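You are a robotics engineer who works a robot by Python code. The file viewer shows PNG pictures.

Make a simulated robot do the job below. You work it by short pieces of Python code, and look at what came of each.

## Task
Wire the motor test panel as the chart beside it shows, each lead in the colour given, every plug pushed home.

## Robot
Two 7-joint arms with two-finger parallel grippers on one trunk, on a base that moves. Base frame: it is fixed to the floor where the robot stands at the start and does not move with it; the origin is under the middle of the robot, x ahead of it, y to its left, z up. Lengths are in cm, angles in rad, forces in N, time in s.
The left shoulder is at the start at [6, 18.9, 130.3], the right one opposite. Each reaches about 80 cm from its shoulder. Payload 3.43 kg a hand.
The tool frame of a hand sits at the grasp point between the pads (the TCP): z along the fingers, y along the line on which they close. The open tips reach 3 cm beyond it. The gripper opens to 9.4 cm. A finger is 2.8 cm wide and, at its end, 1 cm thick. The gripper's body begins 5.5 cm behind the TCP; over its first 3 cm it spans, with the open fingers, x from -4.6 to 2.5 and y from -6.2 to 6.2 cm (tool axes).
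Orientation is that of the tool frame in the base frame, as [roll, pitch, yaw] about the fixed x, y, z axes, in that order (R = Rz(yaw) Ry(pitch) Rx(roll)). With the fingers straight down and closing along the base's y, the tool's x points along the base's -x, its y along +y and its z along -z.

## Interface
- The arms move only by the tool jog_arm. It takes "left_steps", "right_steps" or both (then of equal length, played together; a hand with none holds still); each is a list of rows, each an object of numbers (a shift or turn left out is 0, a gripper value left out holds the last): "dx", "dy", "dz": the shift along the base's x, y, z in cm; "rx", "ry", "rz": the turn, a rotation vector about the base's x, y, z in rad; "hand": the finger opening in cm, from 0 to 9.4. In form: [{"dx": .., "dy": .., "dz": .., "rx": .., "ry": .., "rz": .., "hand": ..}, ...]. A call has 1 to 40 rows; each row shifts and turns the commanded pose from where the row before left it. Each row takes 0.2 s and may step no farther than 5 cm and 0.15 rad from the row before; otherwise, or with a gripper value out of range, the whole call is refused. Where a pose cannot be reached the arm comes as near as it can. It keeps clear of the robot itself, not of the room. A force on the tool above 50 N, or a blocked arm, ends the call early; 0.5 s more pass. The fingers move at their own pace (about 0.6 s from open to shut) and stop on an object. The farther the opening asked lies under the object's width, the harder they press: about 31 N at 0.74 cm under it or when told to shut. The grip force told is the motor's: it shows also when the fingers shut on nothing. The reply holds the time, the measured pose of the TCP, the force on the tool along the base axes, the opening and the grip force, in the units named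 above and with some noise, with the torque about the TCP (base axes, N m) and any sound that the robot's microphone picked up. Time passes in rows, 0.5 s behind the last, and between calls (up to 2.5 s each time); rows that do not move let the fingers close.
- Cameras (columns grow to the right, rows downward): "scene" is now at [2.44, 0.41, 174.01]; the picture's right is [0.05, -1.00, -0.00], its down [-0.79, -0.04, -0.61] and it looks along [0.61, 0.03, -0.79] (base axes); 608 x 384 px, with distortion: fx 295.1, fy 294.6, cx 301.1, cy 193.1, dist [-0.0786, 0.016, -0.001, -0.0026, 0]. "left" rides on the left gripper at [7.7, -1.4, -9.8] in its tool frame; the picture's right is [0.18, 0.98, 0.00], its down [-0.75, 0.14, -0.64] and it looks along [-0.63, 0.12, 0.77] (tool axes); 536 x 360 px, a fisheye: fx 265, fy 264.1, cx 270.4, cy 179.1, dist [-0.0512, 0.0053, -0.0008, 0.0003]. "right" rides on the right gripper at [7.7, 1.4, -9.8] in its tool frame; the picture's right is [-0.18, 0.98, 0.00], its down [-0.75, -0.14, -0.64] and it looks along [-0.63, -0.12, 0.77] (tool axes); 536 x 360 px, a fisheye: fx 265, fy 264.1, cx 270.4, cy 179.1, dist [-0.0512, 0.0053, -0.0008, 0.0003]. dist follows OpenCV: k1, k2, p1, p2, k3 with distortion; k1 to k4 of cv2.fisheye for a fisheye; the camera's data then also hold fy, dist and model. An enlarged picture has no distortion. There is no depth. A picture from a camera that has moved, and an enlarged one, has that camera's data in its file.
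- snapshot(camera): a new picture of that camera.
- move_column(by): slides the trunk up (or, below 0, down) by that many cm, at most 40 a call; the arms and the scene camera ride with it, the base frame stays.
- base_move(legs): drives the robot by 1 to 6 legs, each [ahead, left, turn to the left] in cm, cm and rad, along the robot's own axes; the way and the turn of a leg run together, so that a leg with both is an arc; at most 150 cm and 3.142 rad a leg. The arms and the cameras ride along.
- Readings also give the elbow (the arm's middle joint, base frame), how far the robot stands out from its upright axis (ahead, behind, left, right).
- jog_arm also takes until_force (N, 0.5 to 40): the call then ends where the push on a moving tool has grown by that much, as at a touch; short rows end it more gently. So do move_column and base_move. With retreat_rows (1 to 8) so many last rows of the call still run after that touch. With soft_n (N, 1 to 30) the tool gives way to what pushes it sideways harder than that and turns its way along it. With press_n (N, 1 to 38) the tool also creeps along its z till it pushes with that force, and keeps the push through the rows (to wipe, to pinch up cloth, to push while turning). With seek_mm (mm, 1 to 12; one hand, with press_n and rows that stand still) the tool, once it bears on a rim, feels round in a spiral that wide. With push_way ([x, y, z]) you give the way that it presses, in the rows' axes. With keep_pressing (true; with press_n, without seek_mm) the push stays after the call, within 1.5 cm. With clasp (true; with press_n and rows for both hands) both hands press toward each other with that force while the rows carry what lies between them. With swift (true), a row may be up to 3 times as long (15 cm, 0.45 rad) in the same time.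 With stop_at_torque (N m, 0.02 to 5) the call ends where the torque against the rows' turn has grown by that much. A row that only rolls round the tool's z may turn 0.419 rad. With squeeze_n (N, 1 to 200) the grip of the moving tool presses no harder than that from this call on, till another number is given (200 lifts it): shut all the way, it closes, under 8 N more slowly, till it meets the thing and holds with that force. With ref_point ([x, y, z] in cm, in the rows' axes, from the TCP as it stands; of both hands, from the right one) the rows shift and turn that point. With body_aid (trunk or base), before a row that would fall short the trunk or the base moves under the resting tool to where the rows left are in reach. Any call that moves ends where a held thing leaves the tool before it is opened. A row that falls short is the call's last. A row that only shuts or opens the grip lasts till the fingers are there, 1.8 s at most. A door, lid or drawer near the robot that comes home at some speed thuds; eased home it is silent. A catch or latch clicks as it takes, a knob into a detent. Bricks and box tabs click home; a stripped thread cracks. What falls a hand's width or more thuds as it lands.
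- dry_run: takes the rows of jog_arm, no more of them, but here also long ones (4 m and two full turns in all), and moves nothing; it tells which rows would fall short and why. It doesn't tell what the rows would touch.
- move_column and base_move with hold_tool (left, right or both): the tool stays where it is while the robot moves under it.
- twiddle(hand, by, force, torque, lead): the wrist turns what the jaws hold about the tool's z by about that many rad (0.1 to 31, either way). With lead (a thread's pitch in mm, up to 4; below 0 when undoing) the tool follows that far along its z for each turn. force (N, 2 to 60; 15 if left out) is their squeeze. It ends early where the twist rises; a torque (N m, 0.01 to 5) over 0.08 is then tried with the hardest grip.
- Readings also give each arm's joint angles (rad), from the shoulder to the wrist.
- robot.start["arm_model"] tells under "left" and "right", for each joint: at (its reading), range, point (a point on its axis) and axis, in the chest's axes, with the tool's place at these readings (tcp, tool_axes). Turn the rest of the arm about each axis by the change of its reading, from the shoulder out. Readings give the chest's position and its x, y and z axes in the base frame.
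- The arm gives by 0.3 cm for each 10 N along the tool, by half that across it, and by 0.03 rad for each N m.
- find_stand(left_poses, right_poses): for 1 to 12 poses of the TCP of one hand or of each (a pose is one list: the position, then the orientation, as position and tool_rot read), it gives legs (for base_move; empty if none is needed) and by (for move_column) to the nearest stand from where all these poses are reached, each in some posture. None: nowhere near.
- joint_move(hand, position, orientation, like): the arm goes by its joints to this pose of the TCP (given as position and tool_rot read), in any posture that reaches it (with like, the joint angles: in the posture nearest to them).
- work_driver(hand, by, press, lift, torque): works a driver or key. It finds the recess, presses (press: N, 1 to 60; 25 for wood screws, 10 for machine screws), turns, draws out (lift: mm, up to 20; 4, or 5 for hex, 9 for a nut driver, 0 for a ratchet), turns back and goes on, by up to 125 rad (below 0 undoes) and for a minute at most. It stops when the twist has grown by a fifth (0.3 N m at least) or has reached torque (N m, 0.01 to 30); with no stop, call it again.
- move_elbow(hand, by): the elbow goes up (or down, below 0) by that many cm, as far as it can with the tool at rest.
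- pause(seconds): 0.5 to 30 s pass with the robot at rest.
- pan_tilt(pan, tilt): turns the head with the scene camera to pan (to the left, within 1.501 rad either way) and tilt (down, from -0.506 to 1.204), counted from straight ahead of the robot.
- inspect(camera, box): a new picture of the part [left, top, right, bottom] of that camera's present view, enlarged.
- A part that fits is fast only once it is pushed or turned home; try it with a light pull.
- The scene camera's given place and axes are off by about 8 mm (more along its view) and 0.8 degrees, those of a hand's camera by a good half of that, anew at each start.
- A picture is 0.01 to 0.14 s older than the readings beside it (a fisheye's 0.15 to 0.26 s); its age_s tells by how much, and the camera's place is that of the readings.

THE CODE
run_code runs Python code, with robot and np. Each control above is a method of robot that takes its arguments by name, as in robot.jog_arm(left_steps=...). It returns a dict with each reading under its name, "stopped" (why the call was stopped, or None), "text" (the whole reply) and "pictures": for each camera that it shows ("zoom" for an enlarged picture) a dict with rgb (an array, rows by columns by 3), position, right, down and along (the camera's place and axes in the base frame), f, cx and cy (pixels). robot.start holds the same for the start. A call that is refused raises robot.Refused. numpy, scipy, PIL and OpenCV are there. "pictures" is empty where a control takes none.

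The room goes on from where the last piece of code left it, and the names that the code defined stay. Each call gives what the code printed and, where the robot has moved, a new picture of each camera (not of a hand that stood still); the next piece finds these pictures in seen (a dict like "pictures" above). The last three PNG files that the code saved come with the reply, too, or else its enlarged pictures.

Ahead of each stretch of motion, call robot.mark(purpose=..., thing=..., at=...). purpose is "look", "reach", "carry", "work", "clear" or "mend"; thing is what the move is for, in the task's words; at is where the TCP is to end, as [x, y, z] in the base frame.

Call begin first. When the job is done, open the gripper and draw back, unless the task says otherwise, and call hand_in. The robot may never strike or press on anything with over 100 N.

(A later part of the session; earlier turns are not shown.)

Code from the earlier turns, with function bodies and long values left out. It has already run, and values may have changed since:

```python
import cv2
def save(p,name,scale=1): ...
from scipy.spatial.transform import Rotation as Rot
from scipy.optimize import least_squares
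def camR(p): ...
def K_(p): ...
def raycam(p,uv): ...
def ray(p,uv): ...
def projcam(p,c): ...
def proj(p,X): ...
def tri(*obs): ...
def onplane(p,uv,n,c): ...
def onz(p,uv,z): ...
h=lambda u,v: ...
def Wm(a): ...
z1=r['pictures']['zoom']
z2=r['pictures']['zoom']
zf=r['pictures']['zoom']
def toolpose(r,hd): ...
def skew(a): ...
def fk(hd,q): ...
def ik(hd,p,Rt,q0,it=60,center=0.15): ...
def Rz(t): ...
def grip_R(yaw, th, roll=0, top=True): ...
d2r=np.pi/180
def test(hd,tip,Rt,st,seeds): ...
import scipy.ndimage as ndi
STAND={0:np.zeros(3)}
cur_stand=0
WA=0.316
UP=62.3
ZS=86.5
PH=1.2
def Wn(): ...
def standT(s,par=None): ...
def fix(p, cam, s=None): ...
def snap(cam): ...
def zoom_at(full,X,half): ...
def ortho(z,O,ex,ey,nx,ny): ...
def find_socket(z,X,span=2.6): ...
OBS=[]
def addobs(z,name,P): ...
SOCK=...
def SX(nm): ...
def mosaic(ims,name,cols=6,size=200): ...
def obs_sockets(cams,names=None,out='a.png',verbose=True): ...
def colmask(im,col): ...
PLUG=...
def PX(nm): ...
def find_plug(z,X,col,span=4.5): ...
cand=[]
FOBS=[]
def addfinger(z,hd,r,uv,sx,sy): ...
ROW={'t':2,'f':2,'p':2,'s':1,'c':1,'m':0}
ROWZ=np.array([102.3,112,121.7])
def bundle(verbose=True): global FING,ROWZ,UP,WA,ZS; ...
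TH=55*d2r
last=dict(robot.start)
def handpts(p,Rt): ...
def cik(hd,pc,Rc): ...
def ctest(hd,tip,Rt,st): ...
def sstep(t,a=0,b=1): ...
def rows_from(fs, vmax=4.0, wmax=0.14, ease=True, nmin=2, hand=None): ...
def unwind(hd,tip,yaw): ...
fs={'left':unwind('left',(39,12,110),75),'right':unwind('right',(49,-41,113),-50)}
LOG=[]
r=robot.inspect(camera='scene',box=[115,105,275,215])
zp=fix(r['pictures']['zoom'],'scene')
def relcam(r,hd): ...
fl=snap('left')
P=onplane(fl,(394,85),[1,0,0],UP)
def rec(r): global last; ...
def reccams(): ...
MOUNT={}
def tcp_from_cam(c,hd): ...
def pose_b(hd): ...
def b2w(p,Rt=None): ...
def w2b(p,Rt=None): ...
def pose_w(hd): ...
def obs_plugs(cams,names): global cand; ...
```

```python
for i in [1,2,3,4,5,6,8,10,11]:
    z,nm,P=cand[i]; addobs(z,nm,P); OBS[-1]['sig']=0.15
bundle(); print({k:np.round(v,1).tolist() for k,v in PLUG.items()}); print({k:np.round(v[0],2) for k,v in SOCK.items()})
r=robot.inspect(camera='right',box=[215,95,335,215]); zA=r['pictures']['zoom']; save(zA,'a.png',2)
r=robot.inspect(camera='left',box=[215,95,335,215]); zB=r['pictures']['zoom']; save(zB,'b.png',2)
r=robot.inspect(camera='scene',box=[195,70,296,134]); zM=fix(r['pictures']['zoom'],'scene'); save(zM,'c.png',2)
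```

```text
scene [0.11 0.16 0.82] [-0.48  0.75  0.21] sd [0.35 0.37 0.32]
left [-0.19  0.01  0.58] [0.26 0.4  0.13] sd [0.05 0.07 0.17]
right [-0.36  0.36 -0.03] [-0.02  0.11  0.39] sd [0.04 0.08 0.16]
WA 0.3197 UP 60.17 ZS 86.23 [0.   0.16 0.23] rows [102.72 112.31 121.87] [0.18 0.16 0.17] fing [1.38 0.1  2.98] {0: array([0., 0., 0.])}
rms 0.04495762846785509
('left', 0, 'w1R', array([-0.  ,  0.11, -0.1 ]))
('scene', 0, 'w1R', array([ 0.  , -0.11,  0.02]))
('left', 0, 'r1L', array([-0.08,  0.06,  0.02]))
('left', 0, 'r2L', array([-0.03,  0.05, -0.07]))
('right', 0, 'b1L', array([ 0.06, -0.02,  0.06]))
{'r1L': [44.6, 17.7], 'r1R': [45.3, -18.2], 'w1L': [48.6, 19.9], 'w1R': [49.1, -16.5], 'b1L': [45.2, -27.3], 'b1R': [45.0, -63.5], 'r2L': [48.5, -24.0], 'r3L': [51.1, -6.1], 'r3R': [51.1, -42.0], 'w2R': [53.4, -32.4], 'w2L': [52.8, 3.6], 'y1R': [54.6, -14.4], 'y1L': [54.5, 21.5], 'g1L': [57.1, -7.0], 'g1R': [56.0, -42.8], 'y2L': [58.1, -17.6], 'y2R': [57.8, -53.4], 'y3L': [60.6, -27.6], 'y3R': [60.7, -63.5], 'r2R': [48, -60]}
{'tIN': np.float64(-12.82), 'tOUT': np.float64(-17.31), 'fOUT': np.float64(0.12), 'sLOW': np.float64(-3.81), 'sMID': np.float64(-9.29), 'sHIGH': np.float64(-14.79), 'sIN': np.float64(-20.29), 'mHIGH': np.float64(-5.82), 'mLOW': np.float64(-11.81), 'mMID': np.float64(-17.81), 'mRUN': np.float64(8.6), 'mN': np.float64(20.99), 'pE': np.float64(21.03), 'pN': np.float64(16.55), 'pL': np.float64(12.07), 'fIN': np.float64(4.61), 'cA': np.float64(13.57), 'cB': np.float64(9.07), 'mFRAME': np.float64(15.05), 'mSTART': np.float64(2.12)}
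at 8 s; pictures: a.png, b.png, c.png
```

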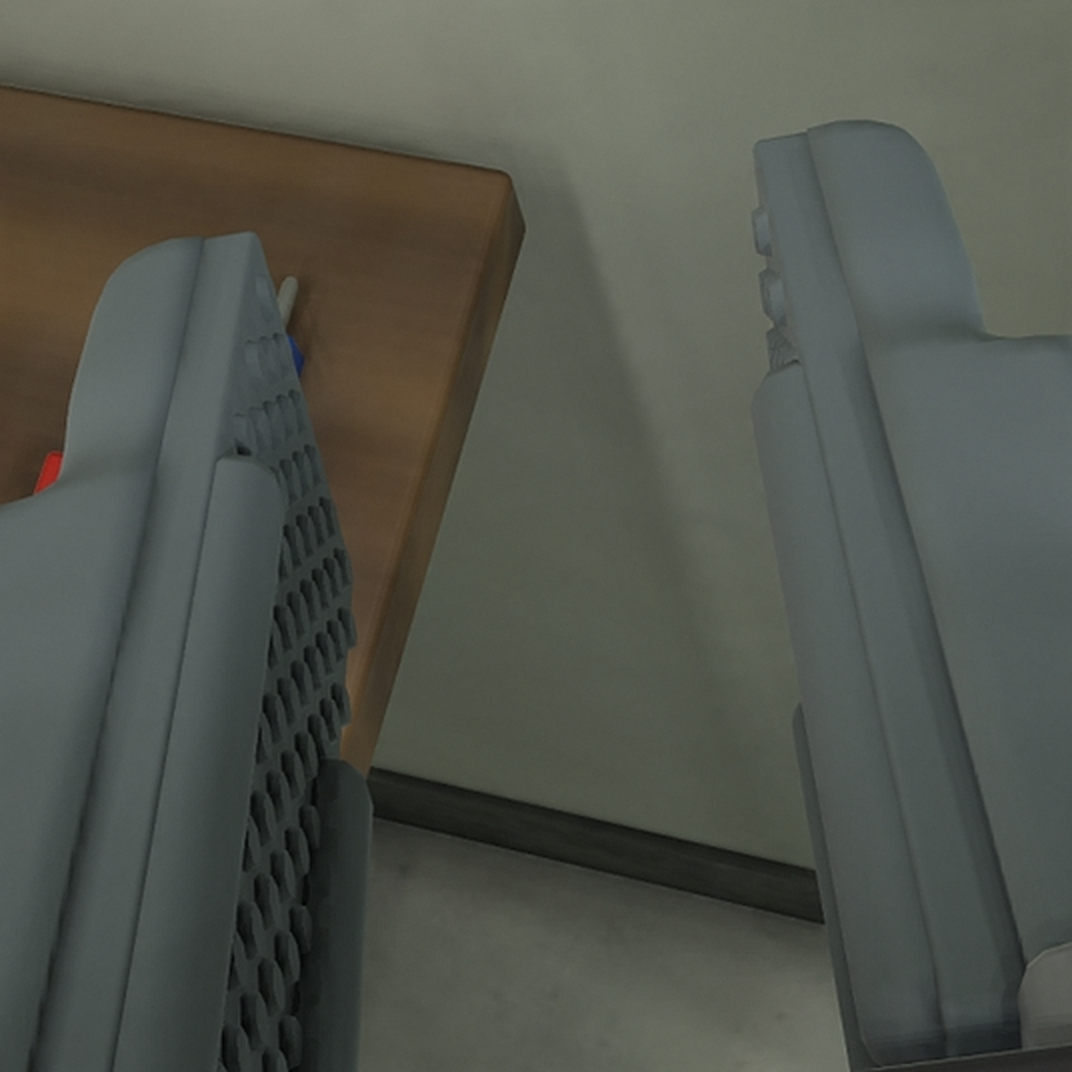

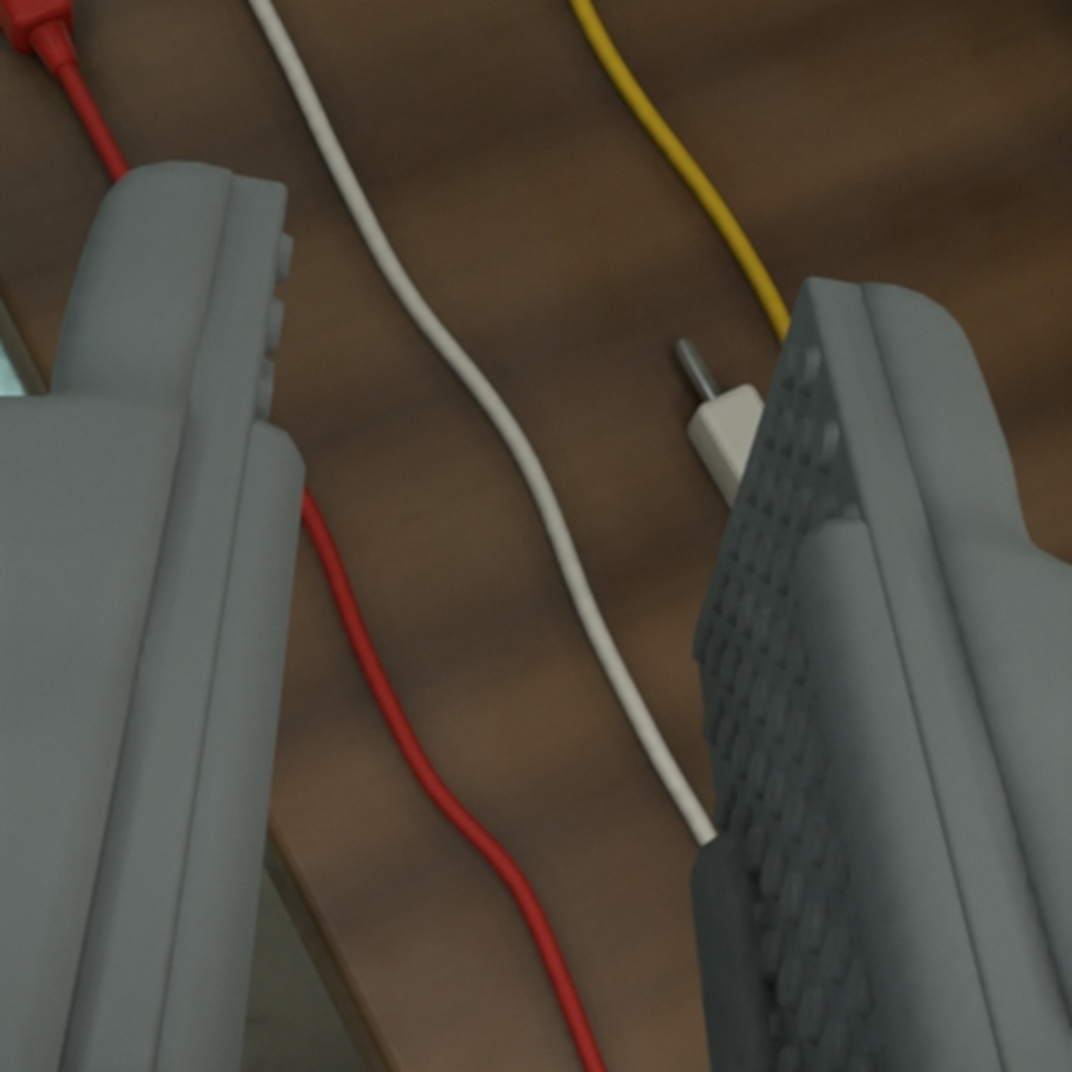

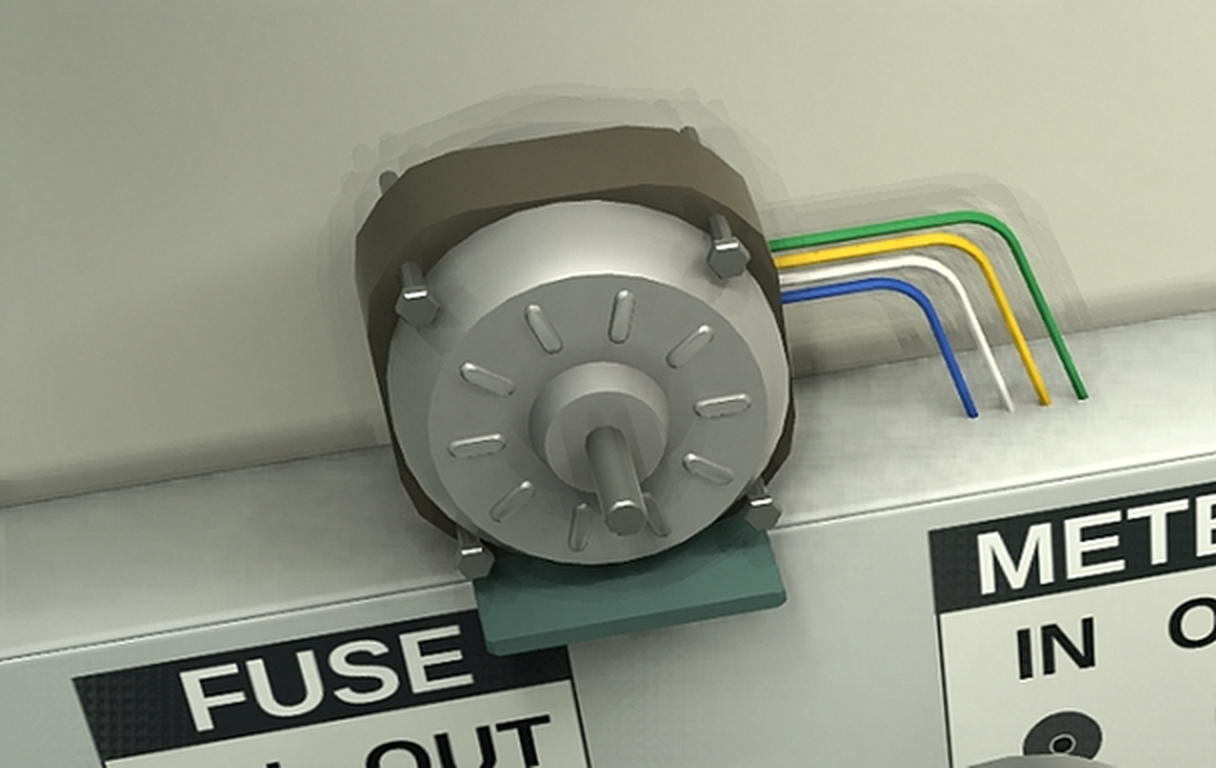

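```python
addfinger(zA,'right',last,h(253,233),1,-1); addfinger(zA,'right',last,h(754,141),1,1)
addfinger(zB,'left',last,h(287,184),1,-1); addfinger(zB,'left',last,h(808,277),1,1); addfinger(zB,'left',last,h(692,650),-1,1)
for o in FOBS: o['o'],o['R']=MOUNT[o['cam']]
bundle()
MOTOR0=[(zM,h(625,515)),(zM,h(490,645)),(zM,h(785,597))]
def base_w():
    x,y,t=last['robot x, y, heading']; p=b2w(np.array([x,y,0.])); return p[0],p[1],t+STAND[cur_stand][2]-WA
def drive(ub,vb,hdg=0,purpose='reach',thing='',hd='left'):
    global cur_stand
    u0,v0,t0=base_w(); dt=hdg-t0; D=Rz(-t0-dt/2)@np.array([ub-u0,vb-v0,0])/np.sinc(dt/2/np.pi)
    p,_=pose_w(hd); pe=Rz(dt)@(p-[u0,v0,0])+[ub,vb,0]
    robot.mark(purpose=purpose,thing=thing,at=list(map(float,w2b(pe))))
    r=rec(robot.base_move(legs=[[float(D[0]),float(D[1]),float(dt)]]))
    STAND[cur_stand+1]=STAND[cur_stand].copy(); cur_stand+=1
    print('drive',r['stopped'],np.array(base_w())); return r
r=drive(4,-19,thing='green lead'); print(r['text'])
if not r['stopped']:
    p,_=pose_b('left'); robot.mark(purpose='reach',thing='green lead',at=list(map(float,p-[0,0,12])))
    r=rec(robot.move_column(by=-12)); print(r['text'])
obs_sockets(['scene','left','right'])
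```

```text
scene [0.09 0.14 0.82] [-0.49  0.75  0.2 ] sd [0.34 0.37 0.32]
left [-0.19 -0.01  0.6 ] [0.24 0.41 0.11] sd [0.04 0.07 0.11]
right [-0.35  0.35 -0.01] [-0.03  0.11  0.39] sd [0.03 0.07 0.1 ]
WA 0.3201 UP 60.19 ZS 86.21 [0.   0.15 0.18] rows [102.7  112.3  121.86] [0.13 0.12 0.14] fing [1.39 0.09 2.97] {0: array([0., 0., 0.])}
rms 0.0449670242245315
('left', 0, 'w1R', array([ 0.  ,  0.12, -0.1 ]))
('scene', 0, 'w1R', array([-0.  , -0.12,  0.02]))
('left', 0, 'r1L', array([-0.07,  0.07,  0.03]))
('left', 0, 'r2L', array([-0.03,  0.05, -0.07]))
('right', 0, 'b1L', array([ 0.06, -0.02,  0.06]))
drive None [  3.49 -19.52  -0.  ]
time: 10.6
left_position: [43.15, 3.59, 111.8]
left_tool_rot: [3.14, -0.96, 1.626]
left_ft_force: [-0.1, 0.0, -0.9]
left_moment: [0.0, -0.04, 0.03]
left_width: 3.03
left_grip_force: 0.1
left_joint angles: [-0.744, 0.536, 0.611, 1.607, 2.231, -1.171, 2.772]
left_elbow: [31.55, -7.52, 147.34]
right_position: [67.0, -39.86, 114.76]
right_tool_rot: [-3.137, -0.962, -0.557]
right_ft_force: [-0.2, -0.8, 0.4]
right_moment: [0.0, -0.01, 0.03]
right_width: 3.0
right_grip_force: 0.0
right_joint angles: [0.236, 0.29, 0.693, 1.855, 0.813, -0.733, 2.878]
right_elbow: [40.94, -31.85, 151.21]
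trunk travel left (down, up): [-87.5, 11.5]
robot x, y, heading: [9.46, -17.43, 0.32]
stands out: [51.2, 26.3, 28.0, 43.2]
chest position: [10.11, -17.53, 130.24]
chest axes: [[0.9497, 0.3131, -0.0014], [-0.3131, 0.9497, 0.0011], [0.0017, -0.0006, 1.0]]
head pan, tilt: [0.052, 0.915]
time: 12.6
left_position: [43.23, 3.65, 99.72]
left_tool_rot: [3.14, -0.96, 1.626]
left_ft_force: [0.1, -0.2, -0.7]
left_moment: [0.02, 0.0, -0.03]
left_width: 3.03
left_grip_force: 0.0
left_joint angles: [-0.745, 0.538, 0.621, 1.595, 2.231, -1.171, 2.772]
left_elbow: [31.39, -7.67, 135.36]
right_position: [67.05, -39.87, 102.86]
right_tool_rot: [-3.137, -0.962, -0.557]
right_ft_force: [-0.4, -0.3, -0.4]
right_moment: [-0.02, 0.01, 0.0]
right_width: 3.0
right_grip_force: 0.1
right_joint angles: [0.237, 0.293, 0.7, 1.848, 0.808, -0.735, 2.882]
right_elbow: [41.08, -31.97, 139.6]
trunk travel left (down, up): [-75.5, 23.5]
robot x, y, heading: [9.45, -17.42, 0.32]
stands out: [51.3, 26.3, 28.0, 43.2]
chest position: [9.96, -17.58, 118.48]
chest axes: [[0.9497, 0.3131, -0.0014], [-0.3131, 0.9497, 0.001], [0.0016, -0.0005, 1.0]]
head pan, tilt: [0.052, 0.915]
scene tIN [-0.05 -0.01]
scene tOUT [-0.04 -0.01]
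scene fOUT [-0.07 -0.  ]
scene sLOW [-0.11 -0.02]
scene sIN [-0.05 -0.02]
scene mRUN [-0.08  0.04]
scene mN [-0.07  0.04]
scene pE [-0.11 -0.01]
scene pN [-0.11  0.01]
scene pL [-0.09 -0.01]
scene fIN [-0.08  0.  ]
scene cA [-0.09 -0.01]
scene cB [-0.08 -0.01]
scene mFRAME [-0.08  0.04]
scene mSTART [-0.09  0.04]
left mHIGH [-0.08 -0.17]
left mLOW [-0.08 -0.15]
left mSTART [-0.1  -0.19]
at 13 s; pictures: scene, right, left, a.png
```

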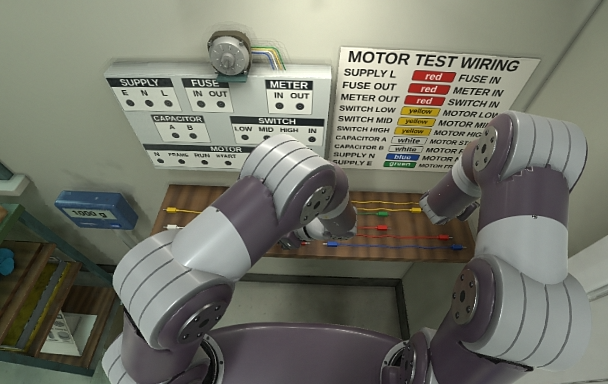

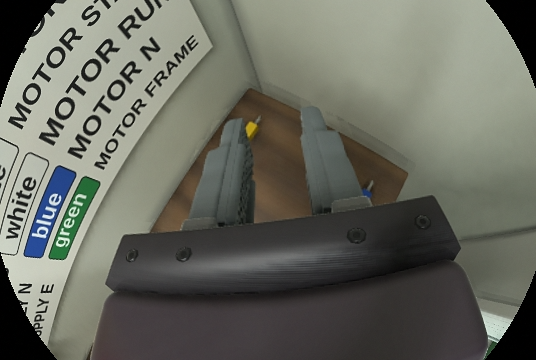

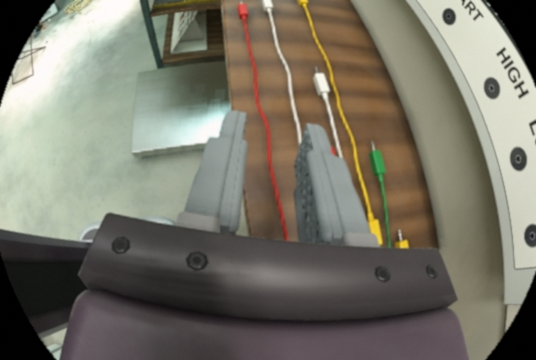

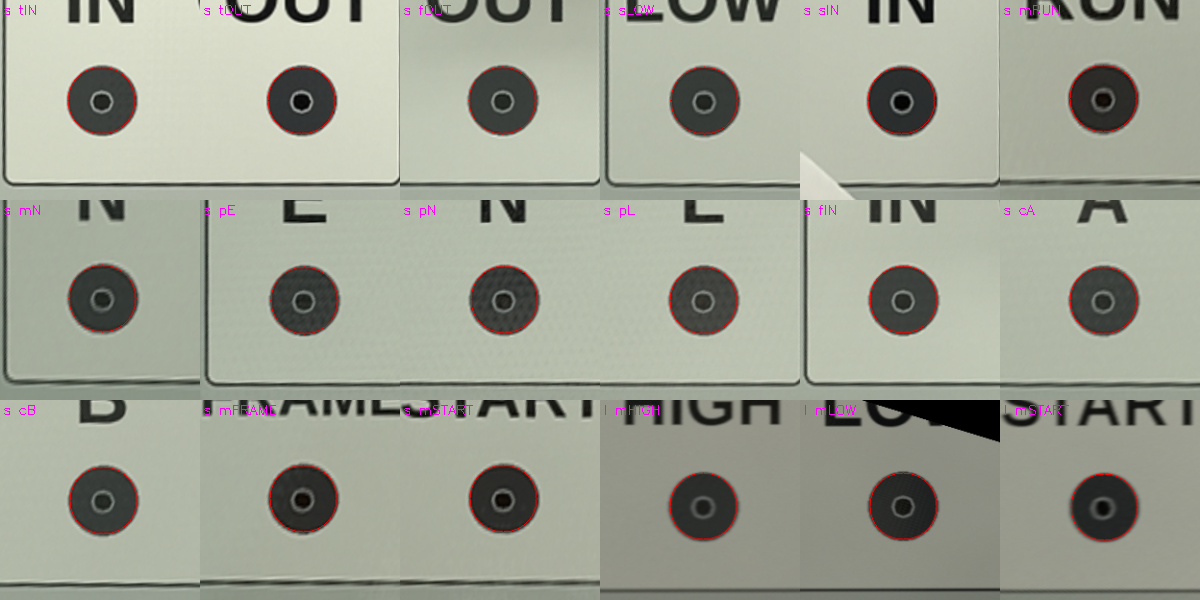

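```python
STAND={0:np.zeros(3)}; cur_stand=0
for o in OBS: o['stand']=0
def drive(ub,vb,hdg=0,purpose='reach',thing='',hd='left'):
    u0,v0,t0=base_w(); dt=hdg-t0; D=Rz(-t0-dt/2)@np.array([ub-u0,vb-v0,0])/np.sinc(dt/2/np.pi)
    p,_=pose_w(hd); pe=Rz(dt)@(p-[u0,v0,0])+[ub,vb,0]
    robot.mark(purpose=purpose,thing=thing,at=list(map(float,w2b(pe))))
    r=rec(robot.base_move(legs=[[float(D[0]),float(D[1]),float(dt)]]))
    print('drive',r['stopped'],np.array(base_w())); return r
bundle()
reccams()
for hd in ('left','right'): print(hd,pose_b(hd)[0],LOG[-1][hd+'_position'],LOG[-2][hd+'_position'])
fl=snap('left'); zq=zoom_at(fl,PX('g1L'),3); save(zq,'a.png',2)
zw=zoom_at(fl,PX('w2L'),3); save(zw,'b.png',2)
r=robot.inspect(camera='scene',box=[190,25,291,89]); zM2=fix(r['pictures']['zoom'],'scene'); save(zM2,'c.png',2)
```

```text
scene [0.07 0.13 0.52] [-0.48  0.75  0.18] sd [0.27 0.31 0.23]
left [-0.19 -0.02  0.61] [0.28 0.44 0.07] sd [0.04 0.06 0.1 ]
right [-0.34  0.37  0.05] [0.16 0.06 0.44] sd [0.03 0.07 0.09]
WA 0.3195 UP 60.38 ZS 86.11 [0.   0.08 0.15] rows [102.53 112.21 121.82] [0.09 0.09 0.11] fing [1.39 0.09 3.01] {0: array([0., 0., 0.])}
rms 0.04896356047482841
('left', 0, 'w1R', array([ 0.01,  0.14, -0.11]))
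('scene', 0, 'w1R', array([-0.01, -0.14,  0.02]))
('left', 0, 'r1L', array([-0.05,  0.1 ,  0.05]))
('right', 0, 'b1L', array([ 0.08, -0.04,  0.08]))
('scene', 0, 'r1L', array([ 0.06, -0.09,  0.01]))
left [43.13  3.47 99.74] [43.23, 3.65, 99.72] [43.15, 3.59, 111.8]
right [ 66.97 -39.88 102.89] [67.05, -39.87, 102.86] [67.0, -39.86, 114.76]
at 13 s; pictures: a.png, b.png, c.png
```

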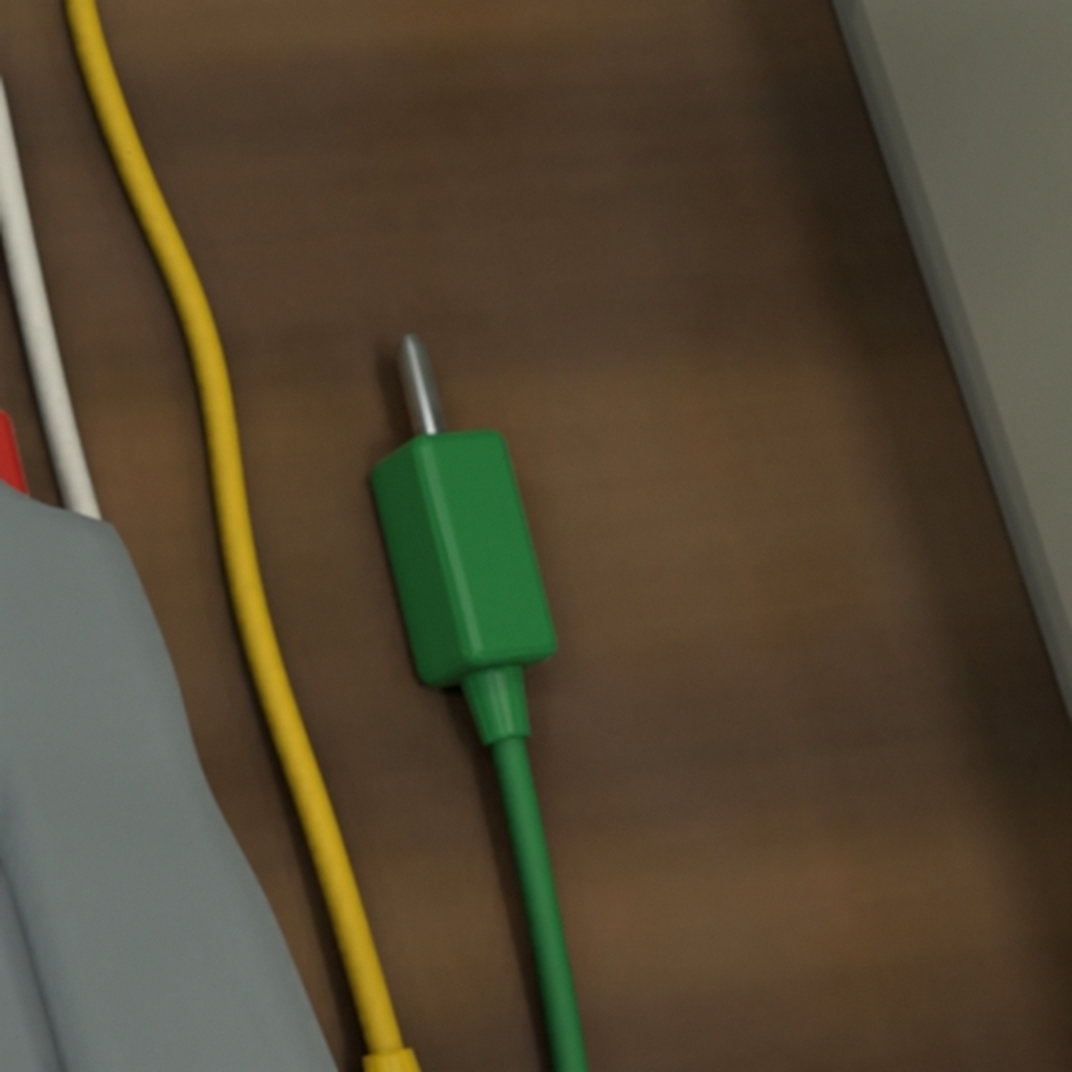

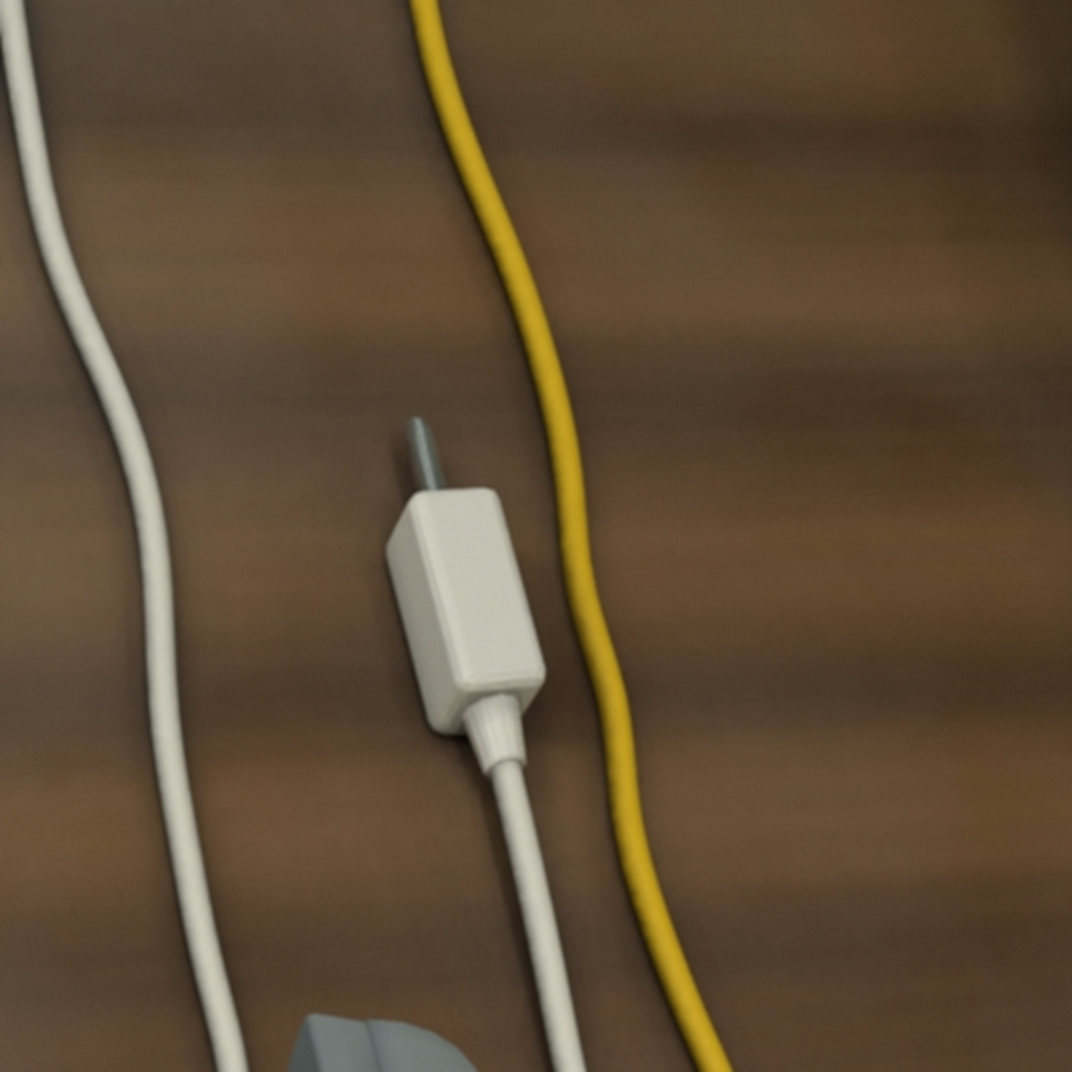

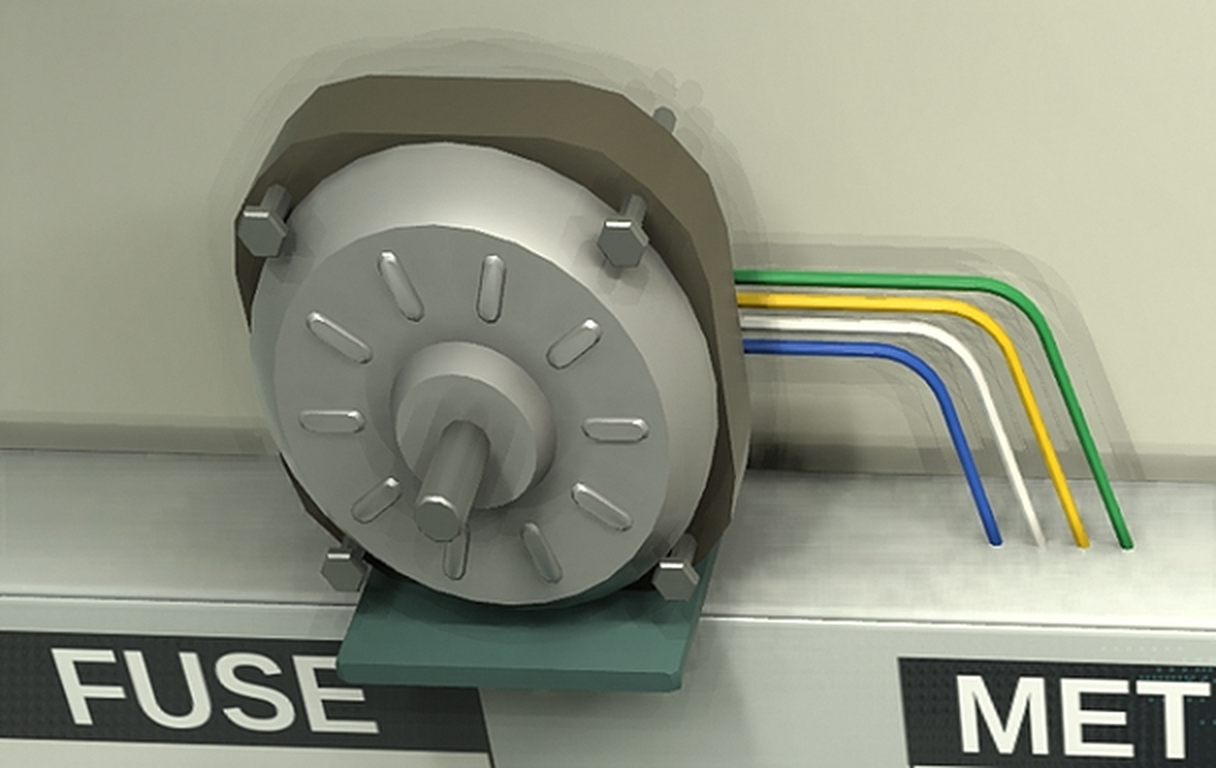

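```python
for (zz,uv),uv2 in zip(MOTOR0,[(437,517),(338,668),(682,682)]): print('motor',tri((fix(zz['raw'],'scene',0),uv),(zM2,h(*uv2))))
from scipy.spatial import ConvexHull
PL,PW,PIN=2.8,1.2,1.5
def plug_hull(z,c,Rp,dims=None,rr=0.13):
    l,w,hh=dims if dims is not None else (PL,PW,PH)
    V=np.array([[sx*(l/2-rr),sy*(w/2-rr),sz*(hh/2-rr)] for sx in(-1,1) for sy in(-1,1) for sz in(-1,1)])
    ang=np.linspace(0,2*np.pi,16,endpoint=False); P=c+V@Rp.T; d=P-z['position']; d/=np.linalg.norm(d,axis=1)[:,None]
    e1=np.cross(d,[0.3,0.5,0.8]); e1/=np.linalg.norm(e1,axis=1)[:,None]; e2=np.cross(d,e1)
    Q=(P[:,None]+rr*(np.cos(ang)[None,:,None]*e1[:,None]+np.sin(ang)[None,:,None]*e2[:,None])).reshape(-1,3)
    uv=proj(z,Q); return uv,ConvexHull(uv)
def colscore(im,col):
    f=cv2.GaussianBlur(im.astype(np.float32),(0,0),0.8); r,g,b=f[...,0],f[...,1],f[...,2]
    return dict(r=r-1.5*g,y=g-1.35*b,b=b-r,g=g-r,w=b+0.3*g-0.3*r)[col]
def fit_plug(z,c,yaw,col,dims=False,zfree=False,rng=(0.7,0.35,0.15,0.1)):
    S=colscore(np.asarray(z['rgb']),col); x=np.r_[c[0],c[1],yaw,c[2],PL,PW,PH]
    ppc=z['f']/((np.array(c)-z['position'])@z['along'])
    idx=[0,1,2]+([3] if zfree else [])+([4,5,6] if dims else [])
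    def mk(x): return np.array([x[0],x[1],x[3] if not dims else ZS+x[6]/2]),Rz(x[2]),x[4:7]
    for rg in rng:
        uv,H=plug_hull(z,*mk(x)); poly=uv[H.vertices]; pts=[];nr=[]
        for i in range(len(poly)):
            a_,b_=poly[i],poly[(i+1)%len(poly)]; Ln=np.linalg.norm(b_-a_)
            if Ln<0.3*ppc: continue
            t=(b_-a_)/Ln
            for s_ in np.arange(0.03*ppc,Ln,0.06*ppc): pts.append(a_+t*s_); nr.append([t[1],-t[0]])
        pts=np.array(pts);nr=np.array(nr); ss=np.arange(-rg*ppc-2,rg*ppc+2,0.25)
        G=pts[:,None]+nr[:,None]*ss[None,:,None]; V=ndi.map_coordinates(S,[G[...,1],G[...,0]],order=1,mode='nearest')
        inside=np.percentile(V[:,0],60); outside=np.percentile(V[:,-1],40)
        V=np.minimum(V,outside+0.55*(inside-outside)) if rg>0.2 else V
        dV=-ndi.gaussian_filter1d(V,3,axis=1,order=1); k=dV.argmax(1); st=dV.max(1); ok=(st>0.22*np.percentile(st,70))&(k>2)&(k<len(ss)-3)
        E=(pts+nr*ss[k][:,None])[ok]
        def res(y):
            xx=x.copy(); xx[idx]=y; uv,H=plug_hull(z,*mk(xx)); return (E@H.equations[:,:2].T+H.equations[:,2]).max(1)/ppc
        s=least_squares(res,x[idx],loss='cauchy',f_scale=max(0.02,rg/6),diff_step=None); x[idx]=s.x
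    c,Rp,dm=mk(x); return c,x[2],dm,np.median(np.abs(s.fun)),E
def draw_plug(z,c,Rp,E=None,sc=2,crop=None,im=None):
    if im is None: im=cv2.resize(np.asarray(z['rgb']).astype(np.uint8),None,fx=sc,fy=sc,interpolation=cv2.INTER_CUBIC)
    T=lambda uv:np.round((np.array(uv)+.5)*sc-.5).astype(np.int32)
    uv,H=plug_hull(z,c,Rp); cv2.polylines(im,[T(uv[H.vertices])],True,(0,255,255),1)
    cv2.circle(im,tuple(map(int,T(proj(z,c+Rp[:,0]*(PL/2+PIN))[0]))),2,(255,0,255),-1)
    if E is not None:
        for e in T(E): cv2.circle(im,tuple(map(int,e)),1,(255,128,0),-1)
    if crop:
        m=T(proj(z,c+Rp[:,0]*.5)[0]); k=int(crop*sc*z['f']/((c-z['position'])@z['along'])); im=cv2.getRectSubPix(im,(2*k,2*k),(float(m[0]),float(m[1])))
    return im
ims=[]
for z,nm,tipuv in [(zq,'g1L',(408,335)),(zw,'w2L',(415,417))]:
    c,yaw,dm,e,E=fit_plug(z,PX(nm),np.pi/2,nm[0],dims=True); print(nm,c,yaw/d2r,dm,e,'pin',(onz(z,h(*tipuv),c[2])-c)@Rz(yaw))
    ims.append((nm,draw_plug(z,c,Rz(yaw),E,crop=3)))
f=snap('scene')
for nm,y0 in [('g1R',-1),('r3R',-1),('b1L',1),('y1L',1)]:
    z=zoom_at(f,PX(nm),3); c,yaw,dm,e,E=fit_plug(z,PX(nm),y0*np.pi/2,nm[0],dims=True); print(nm,c,yaw/d2r,dm,e)
    ims.append((nm,draw_plug(z,c,Rz(yaw),E,sc=4,crop=3)))
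mosaic(ims,'a.png',cols=3,size=420)
```

```text
motor (array([ 55.81,  -3.78, 133.29]), [0.01, 0.01])
motor (array([ 57.75,  -0.86, 129.34]), [0.0, 0.0])
motor (array([ 57.93,  -6.77, 129.14]), [0.02, 0.02])
g1L [57.02 -6.89 86.67] 88.50497167993439 [2.72 1.14 1.14] 0.0029058114400193147 pin [ 2.76 -0.03  0.  ]
w2L [52.59  3.59 86.68] 91.29929592007629 [2.73 1.15 1.14] 0.002781795194907012 pin [ 2.8  -0.03  0.  ]
g1R [ 56.12 -42.96  86.71] -91.51706347839601 [2.72 1.1  1.21] 0.003223385277232294
r3R [ 51.24 -42.17  86.7 ] -89.71513454584861 [2.73 1.12 1.19] 0.00039384973836402437
b1L [ 45.32 -27.27  86.71] 90.30431210127053 [2.72 1.12 1.21] 0.00525335308293259
y1L [54.6  21.77 86.67] 90.43697521648804 [2.71 1.14 1.14] 0.0020405314012226154
at 13 s; pictures: a.png
```

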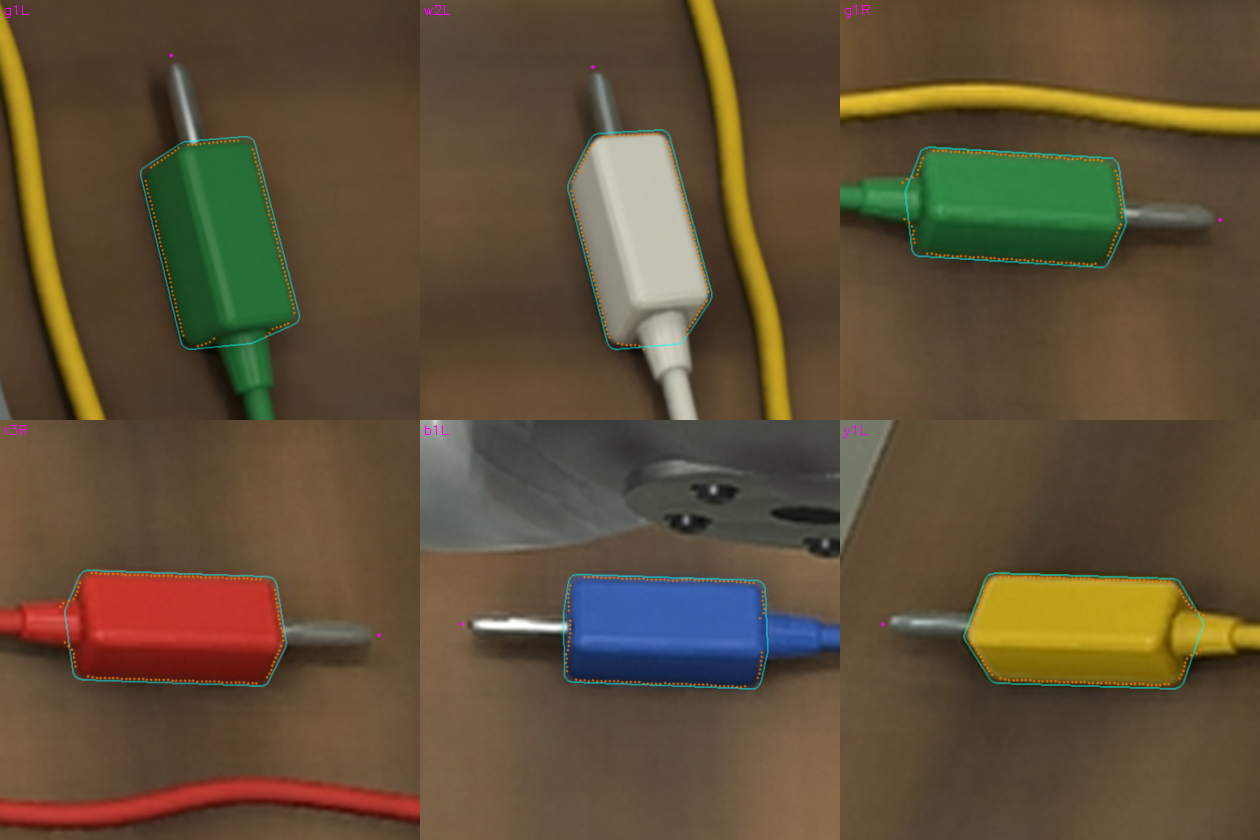

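```python
PL,PW,PH,PIN=2.73,1.14,1.14,1.42
OBS[:]=[o for o in OBS if o['name'] in SOCK]
PYAW={k:(np.pi/2 if k[2]=='L' else -np.pi/2) for k in PLUG}
def meas_plug(cam,nm,full=None,add=False,rng=(0.7,0.35,0.15,0.1)):
    full=full or snap(cam); z=zoom_at(full,PX(nm),3)
    if z is None: return None
    try: c,yaw,dm,e,E=fit_plug(z,PX(nm),PYAW[nm],nm[0],rng=rng)
    except Exception as ex: return None
    if add and e<0.012: addobs(z,nm,c)
    return c,yaw,e,draw_plug(z,c,Rz(yaw),E,sc=2 if cam!='scene' else 4,crop=3)
ims=[]
for cam,names in [('left',['g1L','w2L','y1L','w1L','r1L']),('scene',['g1R','r3R','b1L','y1L','w1L','b1R','r2R','y2R']),('right',[])]:
    full=snap(cam)
    for nm in names:
        m=meas_plug(cam,nm,full,add=nm in('y1L','w1L'))
        if m: print(cam,nm,m[0],round(m[1]/d2r,1),round(m[2],3)); ims.append((cam[0]+nm,m[3]))
        if m and m[2]<0.012: PLUG[nm]=tuple(m[0][:2]); PYAW[nm]=m[1]
for zz,nm in [(z1,'w2L'),(z2,'b1L'),(z2,'r3R'),(z2,'w2R'),(z2,'y1R'),(z2,'y2L'),(z2,'r2L'),(z2,'w1R'),(z2,'r1R'),(zf,'b1L')]:
    z=fix(zz,{id(z1):'left',id(z2):'scene',id(zf):'right'}[id(zz)]); c,yaw,dm,e,E=fit_plug(z,PX(nm),PYAW[nm],nm[0]); print(z['cam'],nm,c,round(yaw/d2r,1),round(e,3)); ims.append((nm,draw_plug(z,c,Rz(yaw),E,sc=3,crop=3)))
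    if e<0.012: addobs(z,nm,c); PLUG[nm]=tuple(c[:2]); PYAW[nm]=yaw
meas_plug('left','w2L',add=True); meas_plug('scene','b1L',add=True); meas_plug('scene','r3R',add=True)
mosaic(ims,'a.png',cols=6,size=200); bundle()
from scipy.interpolate import BSpline
FW=np.array([np.cos(TH),0,np.sin(TH)]); UPT=np.array([np.sin(TH),0,-np.cos(TH)])
PC0=np.array([-1.39,0,3.0])+0.575*FW+0.45*UPT
def hand_from(w,PC=PC0):   # w = u,v,z,yaw deg,roll deg,pitch deg
    Rt=Rz(w[3]*d2r)@Rot.from_euler('y',-w[5]*d2r).as_matrix()@grip_R(0,TH,w[4]*d2r); return np.array(w[:3])-Rt@PC,Rt
def state(hd,PC=PC0):
    p,Rt=pose_w(hd); M=Rt@grip_R(0,TH).T; ro,pi_,ya=Rot.from_matrix(M).as_euler('xyz'); return np.r_[p+Rt@PC,ya/d2r,ro/d2r,-pi_/d2r]
def W6(w): return np.r_[w,np.zeros(6-len(w))]
def spline(pts):
    pts=np.array([W6(p) for p in pts]); k=min(3 if len(pts)>4 else 2,len(pts)-1)
    kn=np.r_[[0]*k,np.linspace(0,1,len(pts)-k+1),[1]*k]; return BSpline(kn,pts,k)
def boxpts(xs,ys,zs,n=4): return np.array([[x,y,z] for x in np.linspace(*xs,n) for y in np.linspace(*ys,n) for z in np.linspace(*zs,n)])
def hullpts(hd):
    sg=1 if hd=='left' else -1; an=np.linspace(0,6.28,12)
    return dict(body=np.r_[boxpts((-4.6,2.5),(-5.2,5.2),(-13,-5.5))],
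      wrist=np.r_[[[4.6*np.cos(a_),4.6*np.sin(a_),z] for a_ in an for z in(-13,-16)],[[5.6*np.cos(a_)*np.cos(b_),5.6*np.sin(a_)*np.cos(b_),-20.5+5.6*np.sin(b_)] for a_ in an for b_ in(-.8,0,.8)]],
      cam=MOUNT[hd][0]+boxpts((-1.6,1.6),(-1.6,1.6),(-3,0.3),3)@MOUNT[hd][1].T,
      fing=np.r_[boxpts((-1.4,1.4),(-2,2),(1,3),2),boxpts((-1.4,1.4),(-3,3),(-5.5,0.8),3)])
HULL={hd:hullpts(hd) for hd in('left','right')}
DONE={}
def obstacles():
    B=dict(panel=([UP,-23.6,99.3],[70,24.6,129.3]),wall=([64.8,-99,0],[99,99,200]),rwall=([0,-99,0],[99,-69.5,200]),shelf=([41.7,-69,80],[70,25,ZS]),motor=([57.6,-7.8,129],[70,0.3,137.5]),shaft=([55.7,-4.3,132.8],[60,-3.3,133.8]))
    for s in DONE: B[s]=([UP-3.7,SOCK[s][0]-.7,SOCK[s][1]-.7],[UP,SOCK[s][0]+.7,SOCK[s][1]+.7])
    return B
def clear(hd,poses,thr=2.5):
    out={}
    for part,P in HULL[hd].items():
        X=np.concatenate([p+P@Rt.T for p,Rt in poses])
        for nm,(lo,hi) in obstacles().items():
            d=np.maximum(np.array(lo)-X,X-np.array(hi)); dd=np.where((d<0).all(1),d.max(1),np.linalg.norm(np.maximum(d,0),axis=1)).min()
            if dd<thr and not(part in('body','fing') and nm=='shelf' and dd>0): out[part+'/'+nm]=round(float(dd),1)
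    return out
def armcaps(hd,p,Rt):
    u0,v0,t0=base_w(); zc=last['chest position'][2]; q,mg=cik(hd,Rz(-t0)@(p-[u0,v0,zc]),Rz(-t0)@Rt)
    pts=fk(hd,q)[2]@Rz(t0).T+[u0,v0,zc]; seg=[pts[5]+(pts[3]-pts[5])*t for t in np.linspace(0,1,6)]
    return np.array(seg),mg
def plan(paths,PCs=None,hand=None,vmax=4.0,wmax=0.14,verbose=True,ease=True):
    fs={};poses={}; T=np.linspace(0,1,25); PCs=PCs or {}
    for hd in('left','right'):
        PC=PCs.get(hd,PC0); s0=state(hd,PC)
        if hd in paths:
            sp=spline([s0]+[s0 if w is None else w for w in paths[hd]]); fs[hd]=(lambda sp,PC:lambda t:w2b(*hand_from(sp(t),PC)))(sp,PC)
            poses[hd]=[hand_from(sp(t),PC) for t in T]
        else: poses[hd]=[hand_from(s0,PC)]*len(T)
    rows=rows_from(fs,vmax=vmax,wmax=wmax,hand=hand,ease=ease)
    if verbose:
        A={hd:[armcaps(hd,*x) for x in poses[hd]] for hd in poses}; g=[]
        for i in range(len(T)):
            Hs={hd:poses[hd][i][0]+np.concatenate(list(HULL[hd].values()))@poses[hd][i][1].T for hd in poses}
            D=lambda a_,b_:np.linalg.norm(a_[:,None]-b_[None],axis=2).min()
            g.append(min(D(Hs['left'],Hs['right']),D(Hs['left'],A['right'][i][0])-5.5,D(Hs['right'],A['left'][i][0])-5.5,D(A['left'][i][0],A['right'][i][0])-11))
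        for hd in paths: print(hd,'clear',clear(hd,poses[hd]),'margin %.2f'%min(m for _,m in A[hd]))
        print('arm gap %.1f'%min(g),'rows',len(next(iter(rows.values()))),robot.dry_run(**rows)['text'])
    return dict(rows=rows,end={hd:f(1)[0] for hd,f in fs.items()})
def run(P,purpose,thing,hd=None,**kw):
    hd=hd or next(iter(P['end'])); robot.mark(purpose=purpose,thing=thing,at=list(map(float,P['end'][hd])))
    r=rec(robot.jog_arm(**P['rows'],**kw))
    for h_ in P['end']: print(h_,'state',state(h_),'F',b2w(np.array(r[h_+'_ft_force'])),'w',r[h_+'_width'],r[h_+'_grip_force'],'q',np.array(r[h_+'_joint angles']))
    if r['stopped']: print('STOPPED',r['stopped'])
    ex=[l for l in r['text'].split('\n') if not l.startswith(('left','right','time','trunk','robot x','stands','chest','head'))]
    if ex: print(ex)
    return r
m=meas_plug('left','g1L'); c=m[0]; print(c,m[1]/d2r,state('left'))
yw=74; dr=np.array([np.cos(m[1]),np.sin(m[1]),0])
P=plan({'left':[[*(c+[-5,-2,3]),yw],[*(c-1.2*dr+[0,0,1.8]),yw]]},hand={'left':(0.1,2.2)})
print(clear('left',[hand_from(W6([*c,yw]))]))
```

```text
left g1L [57.02 -6.9  86.68] 88.5 0.002
left w2L [52.59  3.59 86.68] 91.4 0.005
left r1L [44.62 17.63 86.68] 91.2 0.005
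scene g1R [ 56.14 -42.97  86.68] -91.5 0.004
scene r3R [ 51.26 -42.17  86.68] -89.7 0.001
scene b1L [ 45.32 -27.27  86.68] 90.1 0.009
scene y1L [54.6  21.77 86.68] 90.3 0.007
scene w1L [48.59 19.84 86.68] 91.0 0.001
scene b1R [ 45.55 -63.49  86.68] -89.5 0.013
scene r2R [ 48.62 -60.1   86.68] -89.9 0.008
scene y2R [ 58.02 -53.68  86.68] -90.1 0.007
left w2L [52.73  3.7  86.68] 91.3 0.009
scene b1L [ 45.29 -27.27  86.68] 90.5 0.011
scene r3R [ 51.22 -42.17  86.68] -89.8 0.004
scene w2R [ 53.47 -32.42  86.68] -88.7 0.003
scene y1R [ 54.66 -14.4   86.68] -89.7 0.006
scene y2L [ 58.19 -17.49  86.68] 90.0 0.003
scene r2L [ 48.58 -23.91  86.68] 90.2 0.012
scene w1R [ 48.98 -16.37  86.68] -89.2 0.004
scene r1R [ 45.3  -18.24  86.68] -89.0 0.01
right b1L [ 45.05 -27.16  86.68] 90.1 0.0
scene [0.08 0.16 0.44] [-0.49  0.68  0.22] sd [0.31 0.31 0.27]
left [-0.13 -0.02  0.6 ] [ 0.33  0.22 -0.06] sd [0.05 0.06 0.1 ]
right [-0.34  0.35  0.07] [0.12 0.06 0.34] sd [0.03 0.08 0.09]
WA 0.3189 UP 60.41 ZS 86.02 [0.   0.09 0.18] rows [102.46 112.16 121.78] [0.1  0.1  0.12] fing [1.39 0.09 3.03] {0: array([0., 0., 0.])}
rms 0.03839239207189406
('scene', 0, 'mN', array([ 0.01, -0.09, -0.05]))
('scene', 0, 'b1L', array([-0.07,  0.02, -0.04]))
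('right', 0, 'mMID', array([ 0.01, -0.06, -0.06]))
('left', 'f', (-1, 1), array([0.07, 0.01, 0.05]))
('left', 0, 'w2L', array([ 0.08, -0.02,  0.02]))
[57.03 -6.79 86.59] 88.70840093981793 [42.64 -8.07 97.33 74.73 -0.06  0.09]
left clear {'body/panel': 1.1} margin 0.41
arm gap 9.0 rows 6 every row is in reach
{'body/panel': 1.7}
at 13 s; pictures: scene, a.png
```

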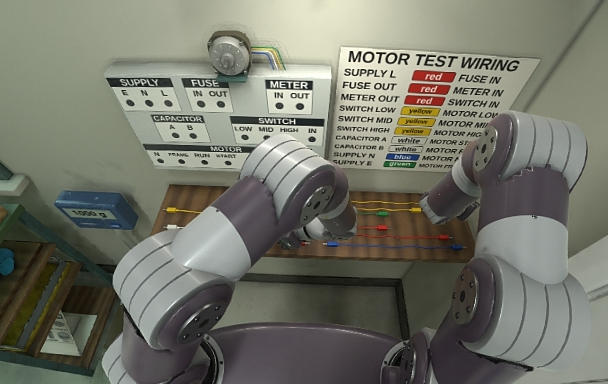

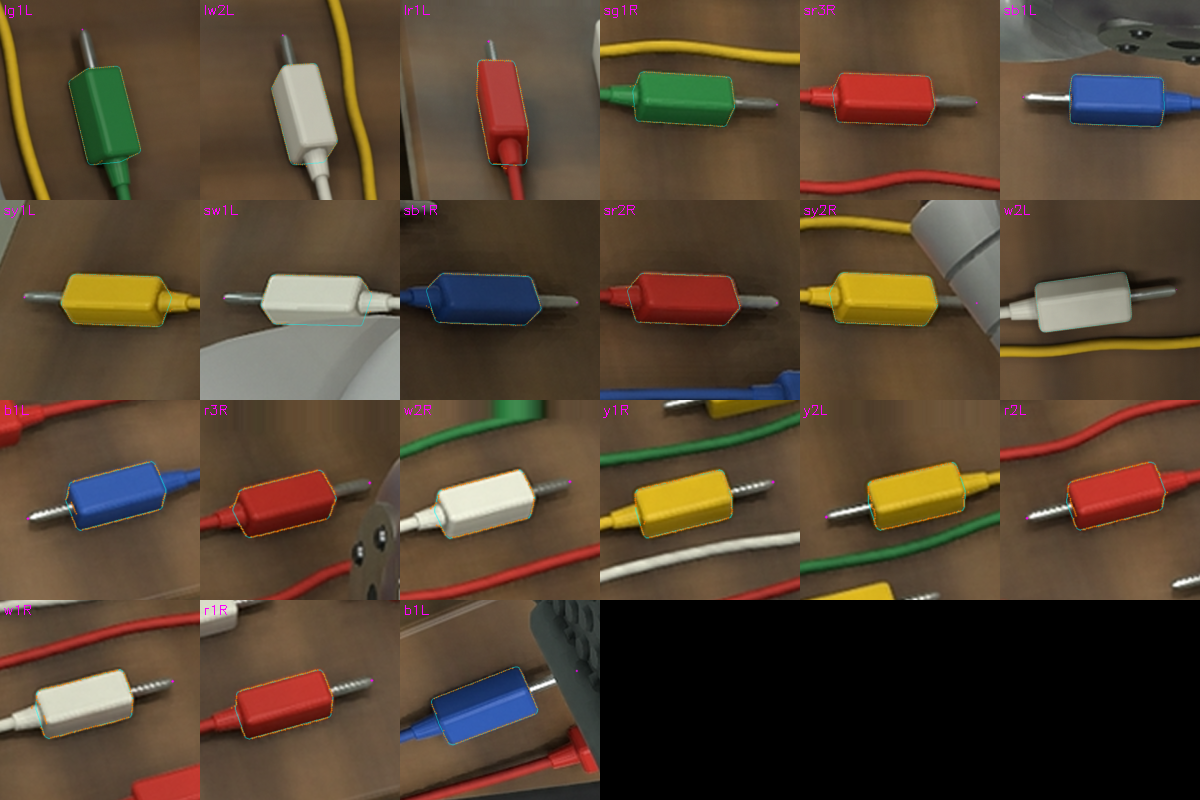

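```python
yw=73
P=plan({'left':[[*(c+[-5,-2,3]),yw],[*(c-1.2*dr+[0,0,1.8]),yw]]},hand={'left':(0.1,2.2)},vmax=3.5)
run(P,'reach','green lead')
m=meas_plug('left','g1L'); print(m[0],m[1]/d2r,m[2])
def view(cam,X,half=3,name='a.png',sc=2):
    z=zoom_at(snap(cam),X,half)
    if z is not None and name: save(z,name,sc)
    return z
z=view('left',PX('g1L'),3)
obs_sockets(['scene','left','right'],out=None,verbose=False)
```

```text
left clear {'body/panel': 1.3} margin 0.41
arm gap 9.0 rows 7 every row is in reach
left state [57.05 -7.87 88.12 73.1   0.15  0.05] F [ 0.13 -0.25 -0.3 ] w 2.21 0.1 q [-0.55  1.11  0.41  1.02  2.13 -1.21  2.51]
[57.3  -6.77 86.59] 88.35134124874804 0.009242845286124185
at 15 s; pictures: scene, left, a.png
```

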